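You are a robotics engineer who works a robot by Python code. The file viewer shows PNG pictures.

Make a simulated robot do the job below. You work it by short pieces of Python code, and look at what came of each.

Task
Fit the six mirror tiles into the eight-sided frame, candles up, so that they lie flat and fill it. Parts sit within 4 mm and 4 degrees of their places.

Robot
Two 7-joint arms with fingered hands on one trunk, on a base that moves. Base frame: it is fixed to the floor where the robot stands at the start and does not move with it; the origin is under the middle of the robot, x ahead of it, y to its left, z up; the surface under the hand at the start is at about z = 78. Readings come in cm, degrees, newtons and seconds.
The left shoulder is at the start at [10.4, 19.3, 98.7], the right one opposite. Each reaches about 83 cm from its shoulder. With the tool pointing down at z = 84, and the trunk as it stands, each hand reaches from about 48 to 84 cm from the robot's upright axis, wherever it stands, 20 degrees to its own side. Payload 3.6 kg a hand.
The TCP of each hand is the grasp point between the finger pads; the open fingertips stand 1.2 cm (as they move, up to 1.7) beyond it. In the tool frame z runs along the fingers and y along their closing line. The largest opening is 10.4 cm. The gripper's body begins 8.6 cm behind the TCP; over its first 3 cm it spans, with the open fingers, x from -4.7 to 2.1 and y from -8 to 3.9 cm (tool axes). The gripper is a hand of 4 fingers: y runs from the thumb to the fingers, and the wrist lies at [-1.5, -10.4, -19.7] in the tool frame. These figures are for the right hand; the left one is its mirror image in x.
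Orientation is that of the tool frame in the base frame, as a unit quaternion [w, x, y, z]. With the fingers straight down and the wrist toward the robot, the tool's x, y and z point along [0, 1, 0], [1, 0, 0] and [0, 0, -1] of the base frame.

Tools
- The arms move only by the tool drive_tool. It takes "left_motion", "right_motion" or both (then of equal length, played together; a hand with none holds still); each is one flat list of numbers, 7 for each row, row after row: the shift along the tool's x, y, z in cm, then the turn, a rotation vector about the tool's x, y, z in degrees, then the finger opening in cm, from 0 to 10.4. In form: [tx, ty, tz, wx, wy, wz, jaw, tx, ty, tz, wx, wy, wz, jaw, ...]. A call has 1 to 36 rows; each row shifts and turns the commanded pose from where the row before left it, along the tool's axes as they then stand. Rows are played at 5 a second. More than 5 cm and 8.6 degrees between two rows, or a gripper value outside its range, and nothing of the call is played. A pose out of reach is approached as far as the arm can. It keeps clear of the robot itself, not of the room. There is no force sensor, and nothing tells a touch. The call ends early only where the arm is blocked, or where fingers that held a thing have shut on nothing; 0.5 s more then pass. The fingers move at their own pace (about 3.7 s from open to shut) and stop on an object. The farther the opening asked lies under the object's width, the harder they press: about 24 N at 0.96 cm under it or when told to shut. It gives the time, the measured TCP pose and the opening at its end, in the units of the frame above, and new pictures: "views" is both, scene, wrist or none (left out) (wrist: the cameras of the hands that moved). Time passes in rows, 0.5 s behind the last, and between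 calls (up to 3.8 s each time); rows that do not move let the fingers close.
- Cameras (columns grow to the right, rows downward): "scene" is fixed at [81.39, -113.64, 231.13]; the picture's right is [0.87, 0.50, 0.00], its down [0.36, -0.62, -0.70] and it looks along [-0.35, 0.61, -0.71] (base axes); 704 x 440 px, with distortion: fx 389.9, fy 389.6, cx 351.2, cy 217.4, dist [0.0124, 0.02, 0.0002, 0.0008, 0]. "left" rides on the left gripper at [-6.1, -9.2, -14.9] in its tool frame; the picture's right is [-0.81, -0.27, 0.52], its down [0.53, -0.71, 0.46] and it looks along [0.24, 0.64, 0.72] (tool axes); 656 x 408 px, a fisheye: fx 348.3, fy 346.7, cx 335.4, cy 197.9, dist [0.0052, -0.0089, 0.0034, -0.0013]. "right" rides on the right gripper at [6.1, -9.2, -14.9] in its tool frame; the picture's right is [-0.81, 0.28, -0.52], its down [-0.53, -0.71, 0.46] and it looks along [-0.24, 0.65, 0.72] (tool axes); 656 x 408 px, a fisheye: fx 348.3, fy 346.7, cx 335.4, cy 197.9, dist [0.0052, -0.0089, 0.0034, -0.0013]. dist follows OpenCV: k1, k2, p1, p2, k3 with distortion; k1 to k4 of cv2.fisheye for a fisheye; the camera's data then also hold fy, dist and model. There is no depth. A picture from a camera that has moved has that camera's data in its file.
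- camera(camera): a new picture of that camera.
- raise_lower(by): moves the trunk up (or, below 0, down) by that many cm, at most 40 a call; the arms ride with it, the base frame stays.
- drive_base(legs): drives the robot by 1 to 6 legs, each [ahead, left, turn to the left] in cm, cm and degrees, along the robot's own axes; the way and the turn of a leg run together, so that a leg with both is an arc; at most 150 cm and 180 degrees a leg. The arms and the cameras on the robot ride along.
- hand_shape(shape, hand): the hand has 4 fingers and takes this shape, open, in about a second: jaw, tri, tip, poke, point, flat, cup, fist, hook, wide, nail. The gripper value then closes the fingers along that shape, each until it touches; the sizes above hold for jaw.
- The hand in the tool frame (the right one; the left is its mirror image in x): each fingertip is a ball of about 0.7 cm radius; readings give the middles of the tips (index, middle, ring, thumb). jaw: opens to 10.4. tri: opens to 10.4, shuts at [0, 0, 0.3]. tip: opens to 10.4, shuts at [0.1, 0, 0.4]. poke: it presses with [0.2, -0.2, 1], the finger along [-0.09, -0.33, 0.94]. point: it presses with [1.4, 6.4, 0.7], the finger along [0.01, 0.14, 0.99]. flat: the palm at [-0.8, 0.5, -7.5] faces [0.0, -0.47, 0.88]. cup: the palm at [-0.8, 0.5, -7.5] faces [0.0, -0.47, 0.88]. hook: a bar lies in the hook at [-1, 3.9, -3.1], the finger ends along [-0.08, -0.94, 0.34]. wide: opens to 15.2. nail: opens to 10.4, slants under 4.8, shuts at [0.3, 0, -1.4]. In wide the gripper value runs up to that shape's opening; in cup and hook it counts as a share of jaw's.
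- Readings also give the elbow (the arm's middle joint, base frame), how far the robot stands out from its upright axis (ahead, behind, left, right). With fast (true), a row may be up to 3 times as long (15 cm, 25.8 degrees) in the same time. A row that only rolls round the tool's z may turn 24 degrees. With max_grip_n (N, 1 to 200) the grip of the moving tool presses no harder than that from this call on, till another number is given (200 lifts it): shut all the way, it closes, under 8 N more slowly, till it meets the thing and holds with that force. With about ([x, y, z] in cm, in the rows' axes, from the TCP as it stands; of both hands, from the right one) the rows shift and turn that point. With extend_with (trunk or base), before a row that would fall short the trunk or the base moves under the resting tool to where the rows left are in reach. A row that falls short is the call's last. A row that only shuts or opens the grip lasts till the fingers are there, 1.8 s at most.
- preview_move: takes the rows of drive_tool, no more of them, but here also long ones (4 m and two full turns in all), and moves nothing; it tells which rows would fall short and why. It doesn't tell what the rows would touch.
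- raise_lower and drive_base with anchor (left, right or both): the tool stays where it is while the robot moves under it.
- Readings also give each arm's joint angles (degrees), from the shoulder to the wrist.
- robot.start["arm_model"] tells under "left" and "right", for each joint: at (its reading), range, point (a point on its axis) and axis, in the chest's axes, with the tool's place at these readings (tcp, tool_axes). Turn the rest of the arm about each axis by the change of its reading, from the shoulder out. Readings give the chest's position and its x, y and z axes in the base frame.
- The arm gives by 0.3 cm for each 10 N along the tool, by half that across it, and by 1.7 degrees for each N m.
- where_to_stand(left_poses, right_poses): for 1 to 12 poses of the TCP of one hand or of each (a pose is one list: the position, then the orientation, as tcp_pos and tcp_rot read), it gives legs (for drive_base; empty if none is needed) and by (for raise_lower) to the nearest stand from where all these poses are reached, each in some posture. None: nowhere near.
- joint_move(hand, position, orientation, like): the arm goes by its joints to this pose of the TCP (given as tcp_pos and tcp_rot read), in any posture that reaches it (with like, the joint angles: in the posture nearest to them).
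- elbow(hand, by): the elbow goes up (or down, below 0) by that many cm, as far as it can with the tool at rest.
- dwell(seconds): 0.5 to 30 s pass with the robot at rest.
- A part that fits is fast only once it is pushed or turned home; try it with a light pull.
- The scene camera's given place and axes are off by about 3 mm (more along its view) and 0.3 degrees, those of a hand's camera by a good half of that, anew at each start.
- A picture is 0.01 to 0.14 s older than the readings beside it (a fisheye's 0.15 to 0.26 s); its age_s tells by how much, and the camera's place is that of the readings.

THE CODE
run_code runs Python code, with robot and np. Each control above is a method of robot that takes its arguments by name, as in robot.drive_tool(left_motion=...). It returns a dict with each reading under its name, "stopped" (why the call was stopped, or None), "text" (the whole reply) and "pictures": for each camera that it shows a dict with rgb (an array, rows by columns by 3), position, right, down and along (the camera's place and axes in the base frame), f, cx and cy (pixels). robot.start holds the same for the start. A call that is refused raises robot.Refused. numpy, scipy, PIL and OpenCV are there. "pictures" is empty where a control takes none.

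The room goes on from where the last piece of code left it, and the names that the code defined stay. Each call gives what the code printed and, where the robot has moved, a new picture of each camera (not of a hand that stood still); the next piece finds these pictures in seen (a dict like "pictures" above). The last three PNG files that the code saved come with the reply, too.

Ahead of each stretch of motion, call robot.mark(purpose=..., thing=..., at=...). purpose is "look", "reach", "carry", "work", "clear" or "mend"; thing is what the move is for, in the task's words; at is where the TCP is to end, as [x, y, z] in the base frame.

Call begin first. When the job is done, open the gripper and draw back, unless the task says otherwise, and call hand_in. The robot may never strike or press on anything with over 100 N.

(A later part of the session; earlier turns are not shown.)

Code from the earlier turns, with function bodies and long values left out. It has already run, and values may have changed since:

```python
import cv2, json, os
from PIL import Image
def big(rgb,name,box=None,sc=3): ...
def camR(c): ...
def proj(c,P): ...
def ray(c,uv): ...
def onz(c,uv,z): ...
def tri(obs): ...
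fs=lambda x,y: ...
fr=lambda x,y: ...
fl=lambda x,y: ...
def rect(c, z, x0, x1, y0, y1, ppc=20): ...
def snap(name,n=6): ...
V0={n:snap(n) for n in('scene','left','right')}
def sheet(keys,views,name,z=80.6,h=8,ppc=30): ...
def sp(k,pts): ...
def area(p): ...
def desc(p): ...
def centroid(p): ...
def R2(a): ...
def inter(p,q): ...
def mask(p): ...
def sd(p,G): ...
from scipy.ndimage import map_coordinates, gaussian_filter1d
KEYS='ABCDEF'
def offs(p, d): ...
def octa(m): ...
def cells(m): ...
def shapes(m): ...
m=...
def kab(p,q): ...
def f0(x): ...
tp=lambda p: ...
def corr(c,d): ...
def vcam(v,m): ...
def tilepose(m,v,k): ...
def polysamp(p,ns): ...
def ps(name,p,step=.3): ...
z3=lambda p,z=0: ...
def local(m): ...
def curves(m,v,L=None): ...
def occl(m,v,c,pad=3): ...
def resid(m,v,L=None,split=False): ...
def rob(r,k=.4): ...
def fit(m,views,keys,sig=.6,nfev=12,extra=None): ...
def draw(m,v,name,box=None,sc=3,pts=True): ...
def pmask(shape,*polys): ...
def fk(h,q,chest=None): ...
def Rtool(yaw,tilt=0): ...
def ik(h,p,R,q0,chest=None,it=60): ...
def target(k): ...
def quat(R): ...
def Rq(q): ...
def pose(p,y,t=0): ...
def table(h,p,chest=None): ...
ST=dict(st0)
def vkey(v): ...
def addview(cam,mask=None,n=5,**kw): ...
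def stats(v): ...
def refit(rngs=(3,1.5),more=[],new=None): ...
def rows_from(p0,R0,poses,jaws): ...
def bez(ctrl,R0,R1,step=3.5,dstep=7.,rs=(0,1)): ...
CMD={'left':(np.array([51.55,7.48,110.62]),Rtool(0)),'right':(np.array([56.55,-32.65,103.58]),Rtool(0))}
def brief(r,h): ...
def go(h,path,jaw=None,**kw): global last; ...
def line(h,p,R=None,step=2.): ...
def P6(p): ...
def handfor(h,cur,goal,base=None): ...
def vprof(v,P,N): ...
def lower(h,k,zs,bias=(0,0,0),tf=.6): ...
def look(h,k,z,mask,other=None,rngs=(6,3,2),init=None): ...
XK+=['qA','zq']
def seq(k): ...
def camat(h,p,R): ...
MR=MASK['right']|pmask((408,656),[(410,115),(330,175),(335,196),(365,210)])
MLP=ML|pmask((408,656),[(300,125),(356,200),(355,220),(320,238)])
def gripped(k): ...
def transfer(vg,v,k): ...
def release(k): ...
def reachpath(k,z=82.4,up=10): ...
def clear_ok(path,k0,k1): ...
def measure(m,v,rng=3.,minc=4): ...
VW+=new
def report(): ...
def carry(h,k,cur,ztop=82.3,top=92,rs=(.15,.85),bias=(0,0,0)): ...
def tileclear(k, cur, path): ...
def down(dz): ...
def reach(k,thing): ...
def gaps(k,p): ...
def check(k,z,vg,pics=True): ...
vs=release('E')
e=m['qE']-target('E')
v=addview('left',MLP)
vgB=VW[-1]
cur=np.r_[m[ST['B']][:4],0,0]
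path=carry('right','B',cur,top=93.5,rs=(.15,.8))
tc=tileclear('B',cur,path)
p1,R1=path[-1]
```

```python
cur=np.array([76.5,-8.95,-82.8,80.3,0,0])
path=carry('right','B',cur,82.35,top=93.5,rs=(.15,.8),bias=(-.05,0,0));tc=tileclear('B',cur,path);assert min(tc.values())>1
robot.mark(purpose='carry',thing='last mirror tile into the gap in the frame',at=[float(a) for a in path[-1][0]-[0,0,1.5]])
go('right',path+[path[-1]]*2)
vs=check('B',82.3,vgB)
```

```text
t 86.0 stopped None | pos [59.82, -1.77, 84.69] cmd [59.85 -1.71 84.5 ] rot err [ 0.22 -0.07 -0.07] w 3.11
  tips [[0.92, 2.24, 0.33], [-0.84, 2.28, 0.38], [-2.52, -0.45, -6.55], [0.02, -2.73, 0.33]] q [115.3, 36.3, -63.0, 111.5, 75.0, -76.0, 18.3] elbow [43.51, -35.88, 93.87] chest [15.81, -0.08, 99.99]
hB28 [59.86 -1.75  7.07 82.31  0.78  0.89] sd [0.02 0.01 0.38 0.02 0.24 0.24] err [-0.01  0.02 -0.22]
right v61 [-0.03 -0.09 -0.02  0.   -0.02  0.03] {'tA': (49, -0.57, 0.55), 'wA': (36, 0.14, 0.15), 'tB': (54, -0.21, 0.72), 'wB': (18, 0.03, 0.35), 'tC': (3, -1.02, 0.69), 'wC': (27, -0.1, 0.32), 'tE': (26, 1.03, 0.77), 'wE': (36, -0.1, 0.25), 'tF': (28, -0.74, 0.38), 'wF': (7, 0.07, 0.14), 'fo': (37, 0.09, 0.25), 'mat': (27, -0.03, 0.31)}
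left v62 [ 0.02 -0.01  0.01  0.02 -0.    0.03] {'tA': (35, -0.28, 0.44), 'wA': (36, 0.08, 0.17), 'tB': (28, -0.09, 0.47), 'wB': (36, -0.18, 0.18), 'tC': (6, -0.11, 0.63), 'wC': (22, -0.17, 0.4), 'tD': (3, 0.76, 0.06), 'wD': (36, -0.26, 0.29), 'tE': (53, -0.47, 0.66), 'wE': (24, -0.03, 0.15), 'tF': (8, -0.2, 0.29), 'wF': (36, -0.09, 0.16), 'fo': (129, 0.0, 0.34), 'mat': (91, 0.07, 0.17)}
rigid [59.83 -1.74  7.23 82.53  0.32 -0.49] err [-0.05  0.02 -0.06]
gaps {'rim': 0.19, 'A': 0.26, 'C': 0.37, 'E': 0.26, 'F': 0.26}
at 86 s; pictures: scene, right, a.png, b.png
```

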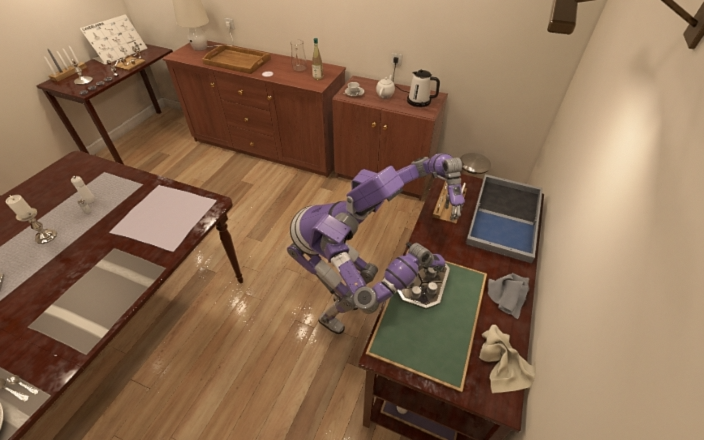

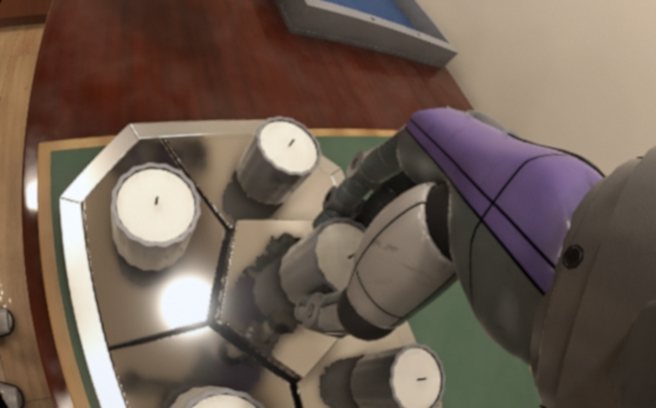

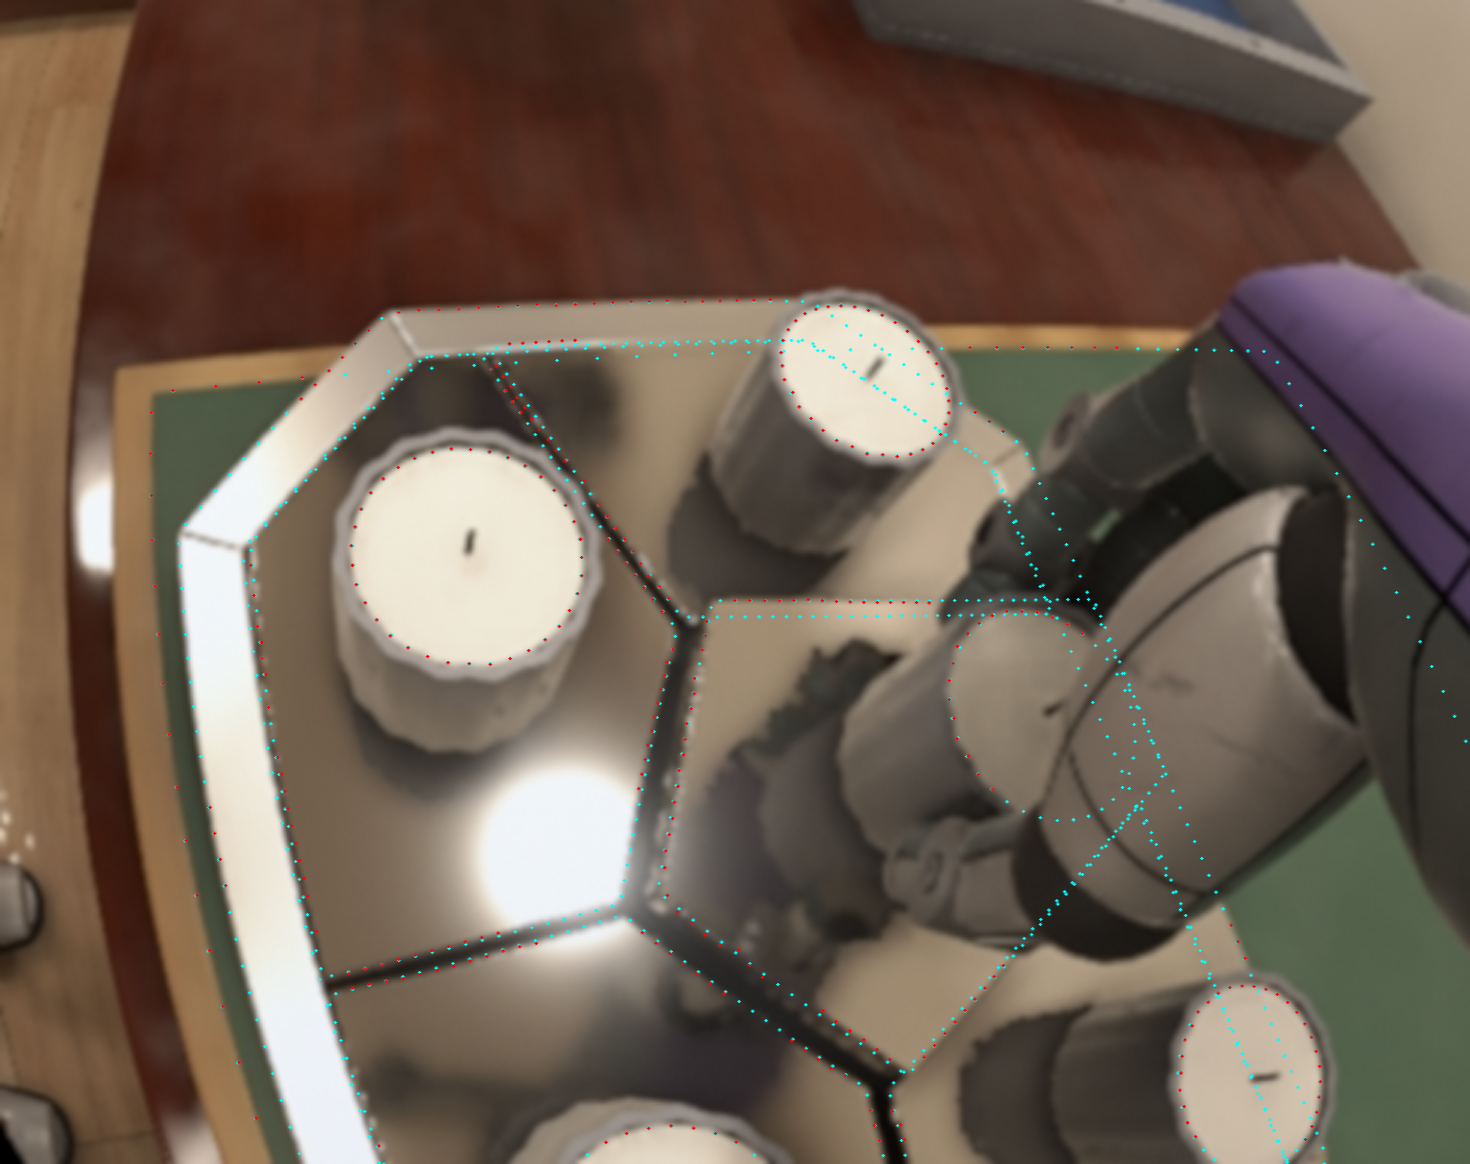

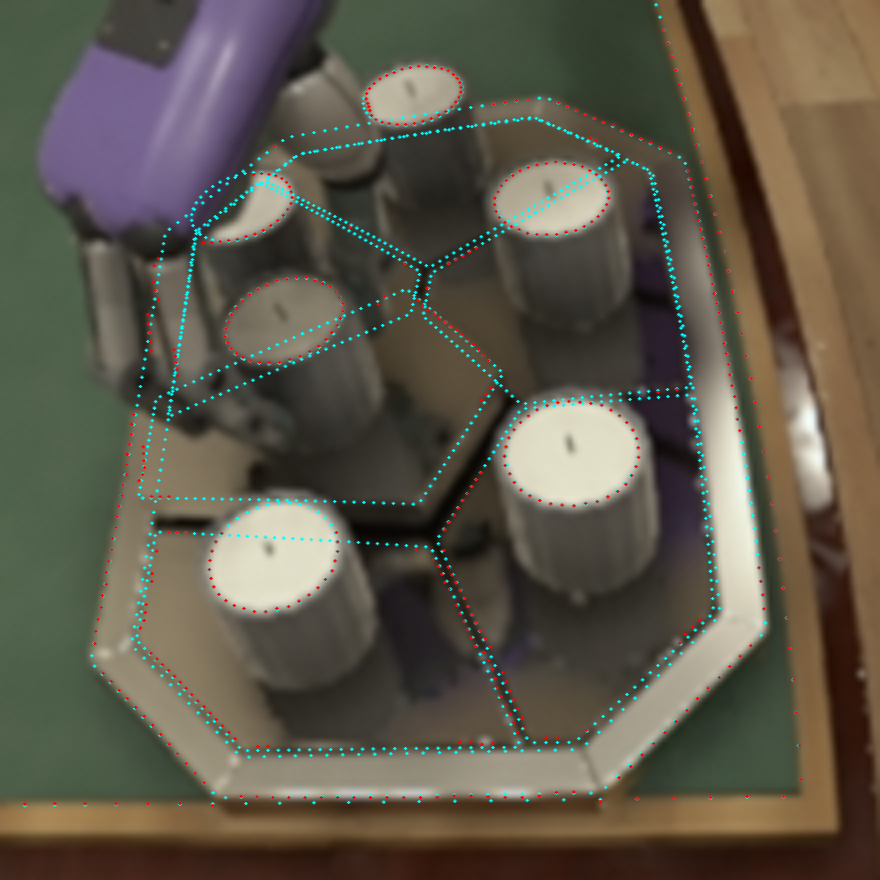

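```python
vgB=vs[0];m[ST['B']][3]=82.35
lower('right','B',[82.05,81.8,81.5,81.2,81.2,81.2],bias=(-.05,0,0),tf=0)
vs=check('B',81.2,vgB,False)
```

```text
t 87.3 stopped None | pos [59.88, -1.76, 83.35] cmd [59.83 -1.73 83.35] rot err [ 0.33 -0.11 -0.22] w 3.12
  tips [[0.92, 2.24, 0.33], [-0.84, 2.28, 0.38], [-2.52, -0.45, -6.55], [0.02, -2.73, 0.33]] q [113.9, 36.6, -63.6, 111.7, 73.7, -74.9, 18.0] elbow [43.29, -35.87, 93.14] chest [15.81, -0.08, 99.99]
hB29 [59.95 -1.81  7.78 81.11  0.87  1.08] sd [0.04 0.02 0.77 0.02 0.36 0.5 ] err [ 0.07 -0.04  0.49]
right v63 [-0.03  0.04  0.14  0.03 -0.02 -0.01] {'tA': (57, -0.49, 0.58), 'wA': (36, 0.2, 0.24), 'tB': (58, -0.23, 0.5), 'wB': (18, 0.02, 0.36), 'tC': (8, -1.15, 0.37), 'wC': (29, -0.25, 0.38), 'tE': (19, 0.95, 0.82), 'wE': (36, -0.12, 0.28), 'tF': (32, -0.59, 0.49), 'wF': (7, 0.08, 0.13), 'fo': (38, 0.01, 0.18), 'mat': (27, -0.06, 0.2)}
left v64 [ 0.03 -0.01 -0.    0.02 -0.01  0.03] {'tA': (36, -0.35, 0.49), 'wA': (33, 0.07, 0.16), 'tB': (37, -0.04, 0.48), 'wB': (36, -0.12, 0.23), 'tC': (16, -0.14, 0.77), 'wC': (14, -0.02, 0.45), 'tD': (2, 0.79, 0.04), 'wD': (36, -0.25, 0.14), 'tE': (49, -0.54, 0.65), 'wE': (19, -0.06, 0.14), 'tF': (11, 0.22, 0.32), 'wF': (36, -0.08, 0.16), 'fo': (116, 0.01, 0.25), 'mat': (91, 0.07, 0.16)}
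rigid [59.95 -1.82  7.12 81.14  0.51  0.19] err [ 0.08 -0.05 -0.17]
gaps {'rim': 0.1, 'A': 0.37, 'C': 0.23, 'E': 0.3, 'F': 0.3}
at 87 s; pictures: scene, right
```

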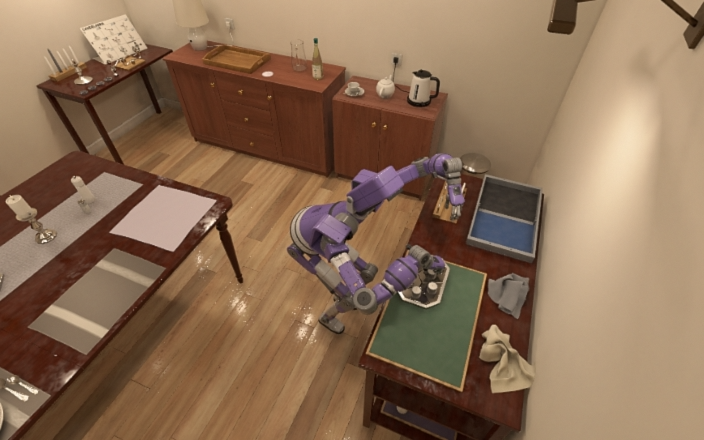

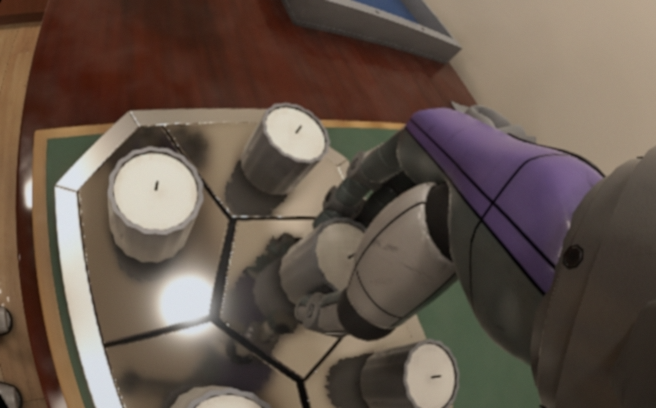

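```python
p,R=CMD['right'];go('right',[(p+[-.03,.02,-.18],R),(p+[-.03,.02,-.32],R)])
vs=release('B');print(m['qB']-target('B'))
p0,R0=CMD['right'];p1=np.array([57,-24,99.])
robot.mark(purpose='clear',thing='filled frame',at=[float(a) for a in p1])
path=bez([p0,p0+[0,0,9],p0+[0,0,12],p0+[0,0,14],p1],R0,Rtool(45),3.2,7,(.3,1))
go('right',path+[path[-1]],[5.8]*4+[10.4]*(len(path)-3));
```

```text
t 88.2 stopped None | pos [59.79, -1.54, 83.19] cmd [59.8  -1.71 83.03] rot err [ 0.22 -0.07 -0.22] w 3.12
  tips [[0.92, 2.24, 0.33], [-0.85, 2.3, 0.37], [-2.52, -0.45, -6.55], [-0.02, -2.67, 0.34]] q [113.5, 36.6, -63.7, 112.0, 73.3, -74.8, 18.2] elbow [43.62, -35.59, 93.23] chest [15.81, -0.08, 99.99]
t 89.6 stopped None | pos [59.78, -1.54, 83.19] cmd [59.8  -1.71 83.03] rot err [ 0.22 -0.07 -0.22] w 5.78
  tips [[0.89, 3.5, 0.42], [-0.81, 3.55, 0.47], [-2.47, -0.69, -5.6], [-0.03, -3.74, 0.35]] q [113.5, 36.6, -63.7, 112.0, 73.3, -74.7, 18.2] elbow [43.62, -35.59, 93.23] chest [15.81, -0.08, 99.99]
hB30 [59.86 -1.78  8.99 80.84  0.22  0.05] sd [0.04 0.02 0.74 0.02 0.36 0.51] err [-0.01 -0.01  1.7 ]
right v65 [-0.03  0.01  0.    0.02  0.01  0.02] {'tA': (47, -0.49, 0.64), 'wA': (36, 0.23, 0.2), 'tB': (55, -0.3, 0.41), 'wB': (18, 0.0, 0.36), 'tC': (9, -1.09, 0.24), 'wC': (29, -0.18, 0.39), 'tE': (24, 0.49, 0.81), 'wE': (35, -0.1, 0.31), 'tF': (14, -0.61, 0.52), 'wF': (5, 0.1, 0.14), 'fo': (32, 0.05, 0.17), 'mat': (24, 0.01, 0.24)}
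left v66 [ 0.03 -0.01 -0.01  0.01 -0.01  0.02] {'tA': (36, -0.69, 0.4), 'wA': (30, 0.09, 0.16), 'tB': (29, -0.19, 0.38), 'wB': (36, -0.13, 0.15), 'tC': (17, -0.52, 0.93), 'wC': (12, 0.24, 0.44), 'tD': (6, 0.07, 0.34), 'wD': (36, -0.27, 0.14), 'tE': (46, -0.49, 0.7), 'wE': (18, -0.03, 0.14), 'tF': (10, 0.03, 0.67), 'wF': (36, -0.07, 0.15), 'fo': (120, 0.04, 0.35), 'mat': (90, 0.08, 0.15)}
[-0.01 -0.01  1.7 ]
t 92.8 stopped None | pos [56.89, -23.93, 99.04] cmd [ 57. -24.  99.] rot err [ 0.15  0.06 -0.03] w 10.3
  tips [[0.86, 5.66, 0.25], [-0.9, 5.92, 0.37], [-2.47, -0.69, -5.6], [-0.04, -6.03, 0.28]] q [125.8, 63.1, -46.3, 105.5, 101.0, -92.7, 1.1] elbow [33.77, -46.17, 99.86] chest [15.82, -0.1, 99.89]
at 93 s; pictures: scene, right
```

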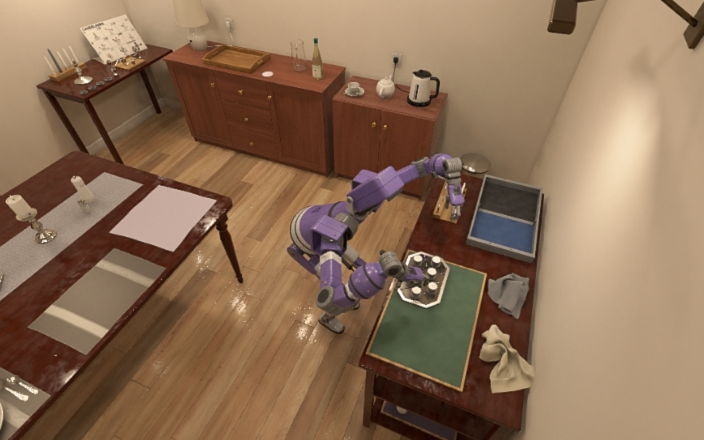

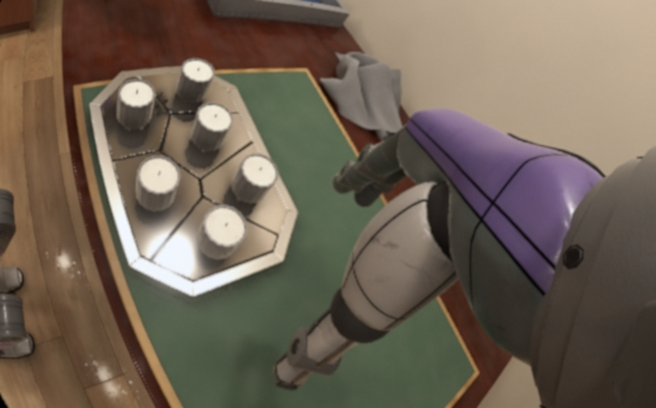

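```python
vs=[addview('right',MR),addview('left',MLP)]
for v in vs:
    for rng in(5,2.5): measure(m,v,rng);fit(m,[v],[v['key']])
for k in KEYS: m['f'+k]=np.r_[m['q'+k],m['zq'],0,0]
for v in vs: v['st']={k:'f'+k for k in KEYS}
for rng in(2,1.5):
    for v in vs: measure(m,v,rng)
    sd_=fit(m,vs,[v['key'] for v in vs]+['f'+k for k in KEYS])
for k in KEYS:
    R,t=P6(m['f'+k]);print(k,'err',m['f'+k][:3]-target(k),'z,tilt',m['f'+k][3:],'sd',sd_['f'+k],'candle top',t+R[:,2]*m['hc']-np.r_[target(k)[:2],0])
big(vs[0]['c']['rgb'],'a.png',(70,45,320,310),4);big(vs[1]['c']['rgb'],'b.png',(380,0,600,220),4)
c=snap('scene',2);Image.fromarray(cv2.resize(np.hstack([V0['scene']['rgb'][160:420,340:560],c['rgb'][160:420,340:560]]),None,fx=3,fy=3,interpolation=cv2.INTER_CUBIC)).save('c.png')
```

```text
A err [ 0.03  0.01 -0.9 ] z,tilt [80.78  0.12 -0.53] sd [0.09 0.09 1.81 0.03 1.03 1.17] candle top [-0.01  0.   84.71]
B err [ 0.02 -0.22  2.15] z,tilt [80.74 -0.59  0.47] sd [0.1  0.14 1.46 0.04 1.52 1.12] candle top [ 0.05 -0.18 84.66]
C err [ 0.12 -0.19 -3.61] z,tilt [80.7   0.93 -0.12] sd [0.06 0.06 1.58 0.03 0.77 0.69] candle top [ 0.11 -0.25 84.63]
D err [-0.04 -0.06  0.09] z,tilt [80.71  1.54 -0.01] sd [0.07 0.06 1.38 0.03 0.77 0.99] candle top [-0.04 -0.16 84.64]
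E err [ 0.01 -0.   -2.  ] z,tilt [80.79 -0.12  0.27] sd [0.07 0.08 3.33 0.03 0.94 1.  ] candle top [ 0.03  0.   84.71]
F err [0.04 0.14 0.27] z,tilt [80.73  2.92 -1.84] sd [0.09 0.11 1.68 0.05 1.31 1.31] candle top [-0.09 -0.06 84.64]
at 93 s; pictures: a.png, b.png, c.png
```

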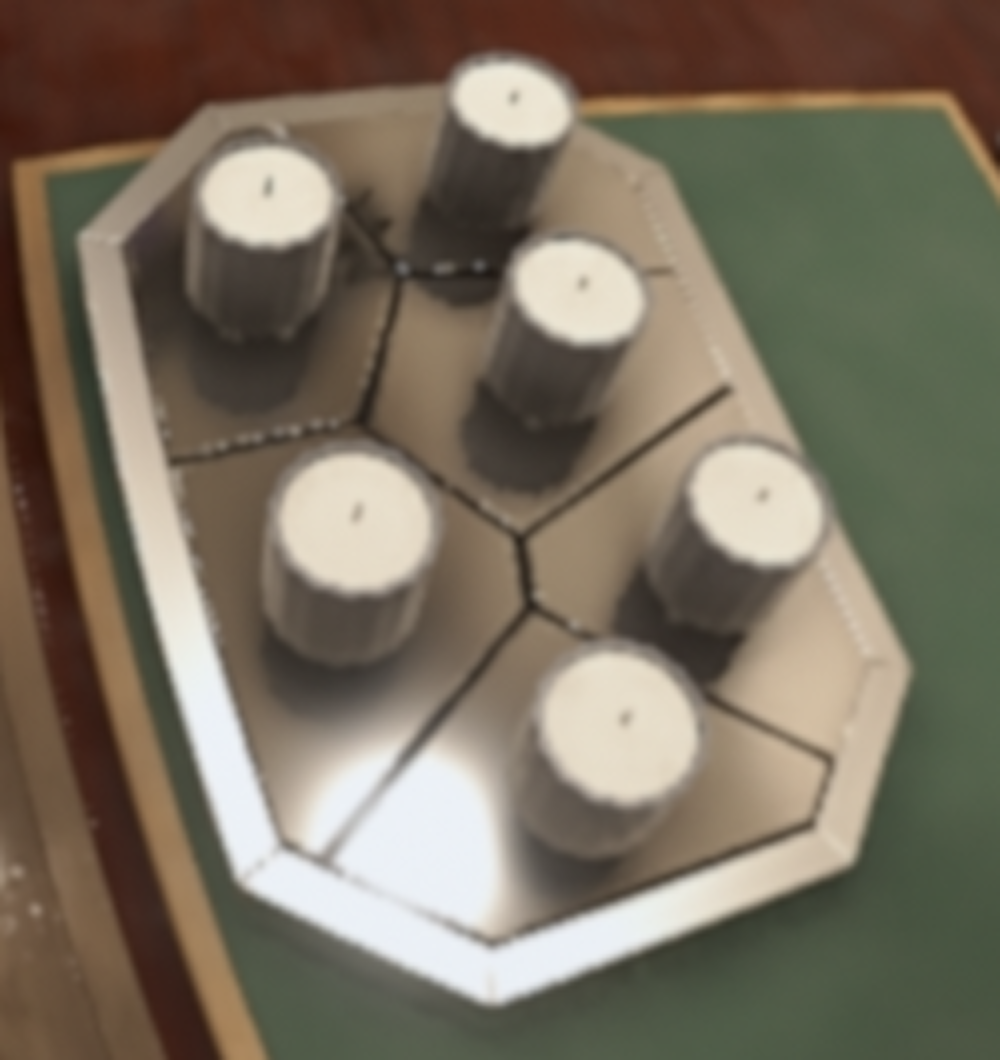

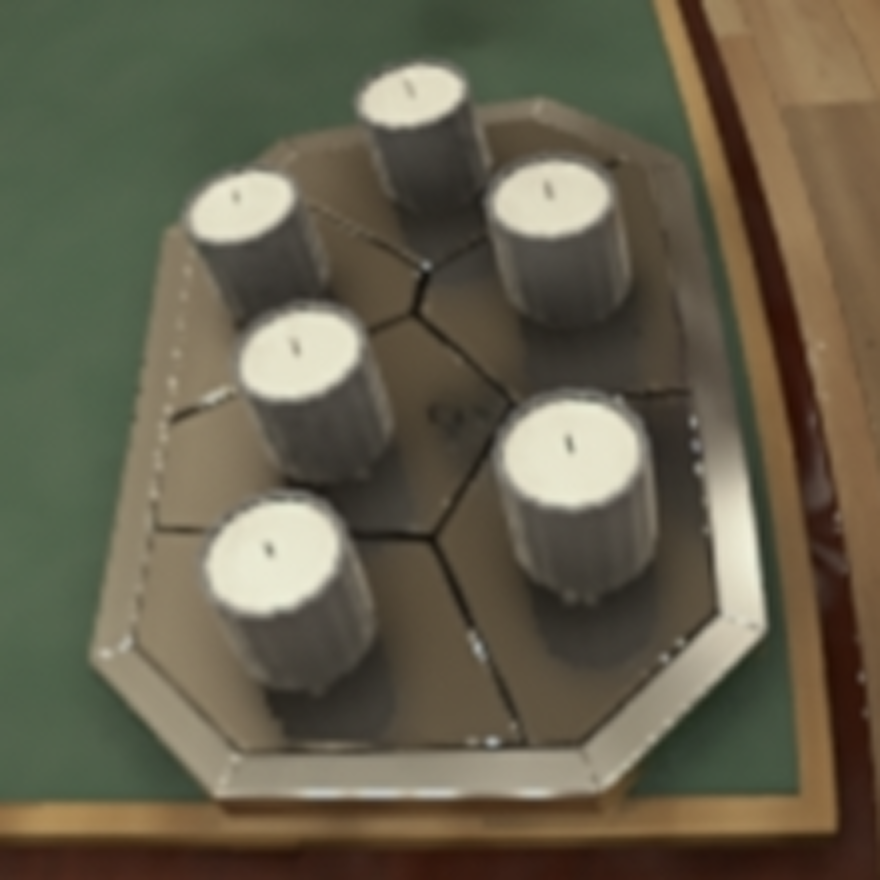

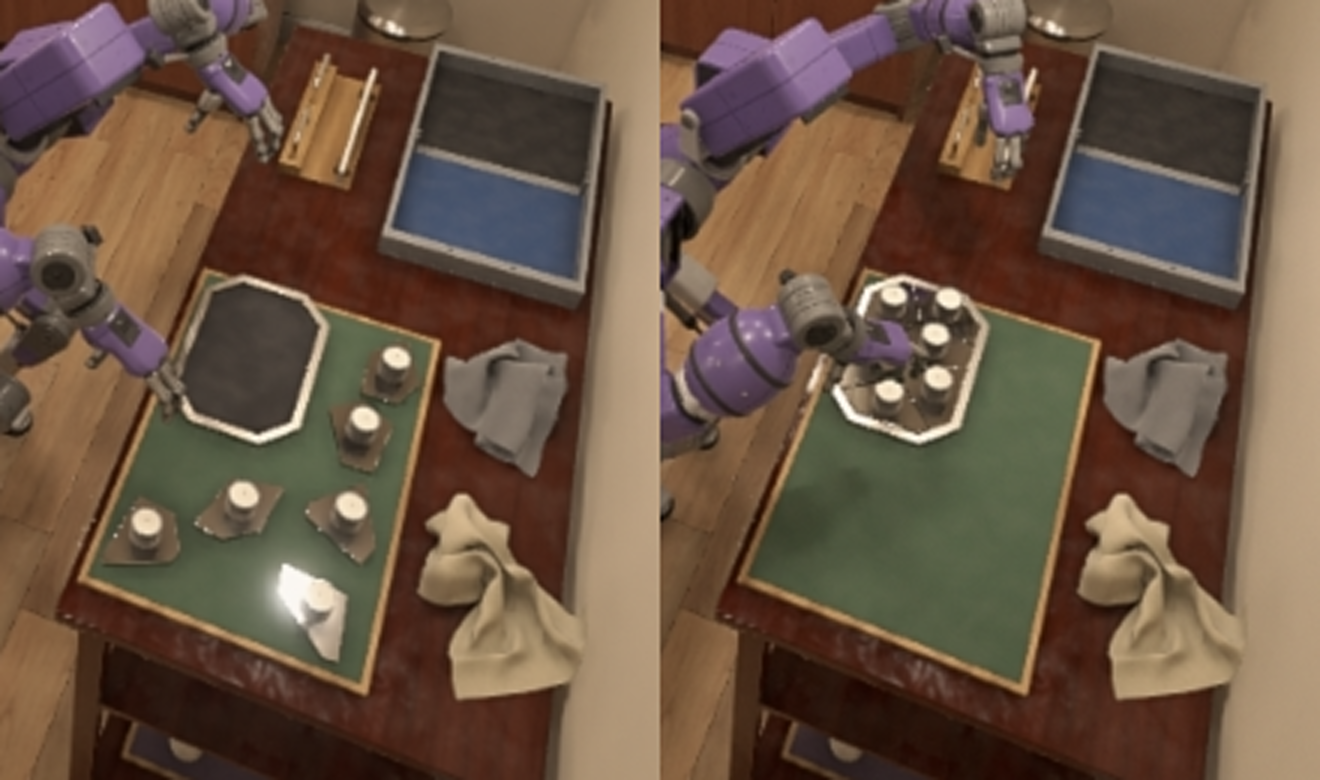

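```python
v=vs[0];c=vcam(v,m);CL={k:p@R2(m['fr'][2]).T+m['fr'][:2] for k,p in cells(m).items()}
im=rect(c,80.8,45,70,-21,13,36).copy()
for p in CL.values():
    for q in polysamp(p,np.maximum(2,(desc(p)[0]/.7).astype(int)))[0]: cv2.circle(im,(int((13-q[1])*36),int((70-q[0])*36)),1,(0,255,255),-1)
Image.fromarray(im).save('a.png')
g=v['c']['raw'].mean(2);ms=occl(m,v,c,2);bad=sum(a[0]|a[1] for a in ms.values())
for nm,k,i in(('B|C','C',4),('C|D','C',2),('D|F','D',4),('A|F','A',2),('A|B','A',1),('B|F','B',3),('E|B','B',0)):
    a,b=CL[k][i],CL[k][(i+1)%len(CL[k])];l=np.linalg.norm(b-a);u=(b-a)/l;n=np.array([-u[1],u[0]]);o=[];ss=np.arange(-.5,.51,.02)
    for t in np.arange(.5,l-.4,.15):
        uv=proj(c,z3(a+u*t+ss[:,None]*n,80.8))
        if bad[int(uv[25,1]),int(uv[25,0])]: continue
        pr=map_coordinates(g,[uv[:,1],uv[:,0]],order=3);j=pr.argmin()
        if 3<j<47:o.append((t,ss[j]))
    o=np.array(o)
    if len(o)>5: print(nm,len(o),'span %.1f offset %.2f cm angle %.1f'%(np.ptp(o[:,0]),o[:,1].mean(),np.degrees(np.polyfit(*o.T,1)[0])))
```

```text
B|C 45 span 8.6 offset -0.21 cm angle 0.3
C|D 33 span 8.4 offset 0.17 cm angle -0.6
D|F 56 span 8.3 offset -0.01 cm angle -0.3
A|F 33 span 4.8 offset 0.06 cm angle -1.1
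A|B 32 span 4.7 offset 0.07 cm angle 0.3
B|F 20 span 4.7 offset 0.11 cm angle -0.4
at 93 s; pictures: a.png
```

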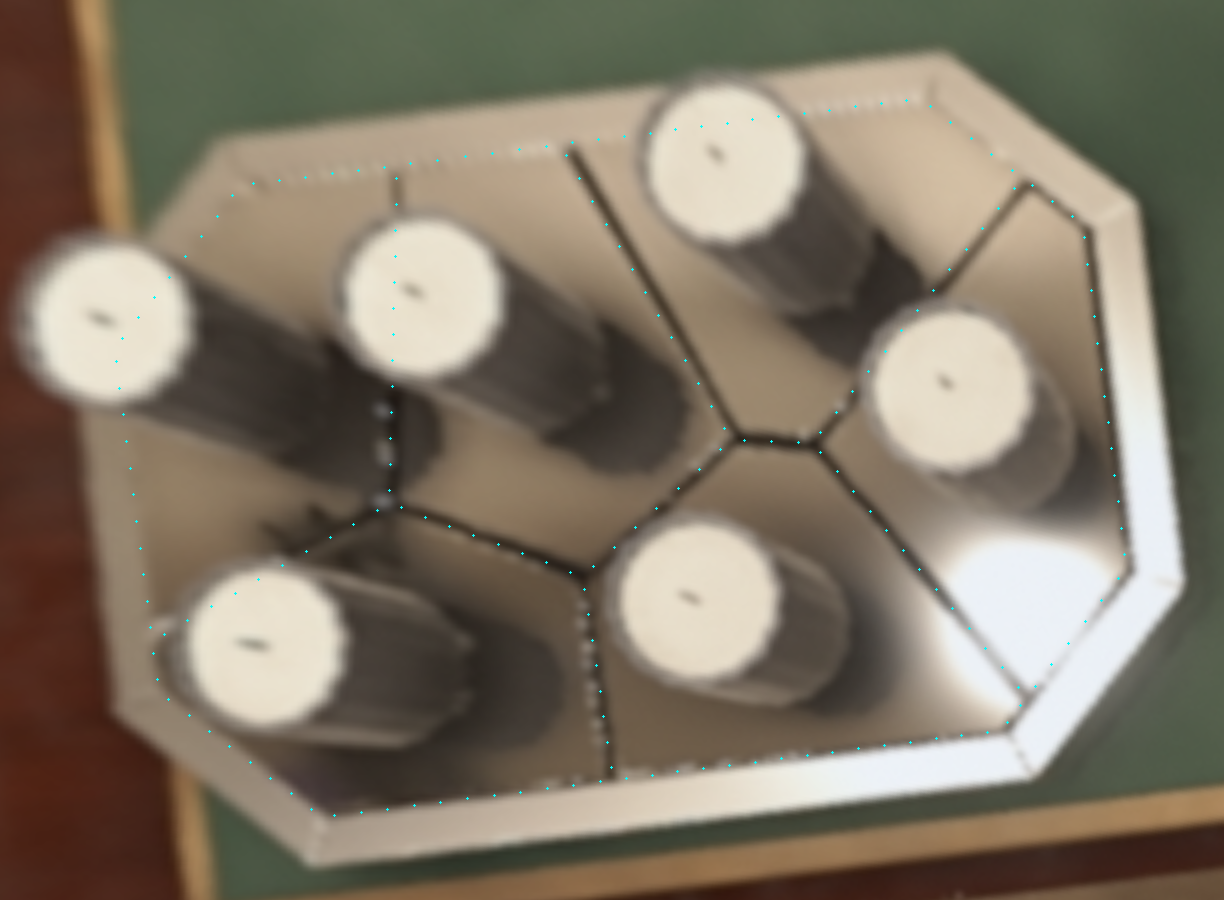

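Request:
hand_in()

```text
Handed in.
```

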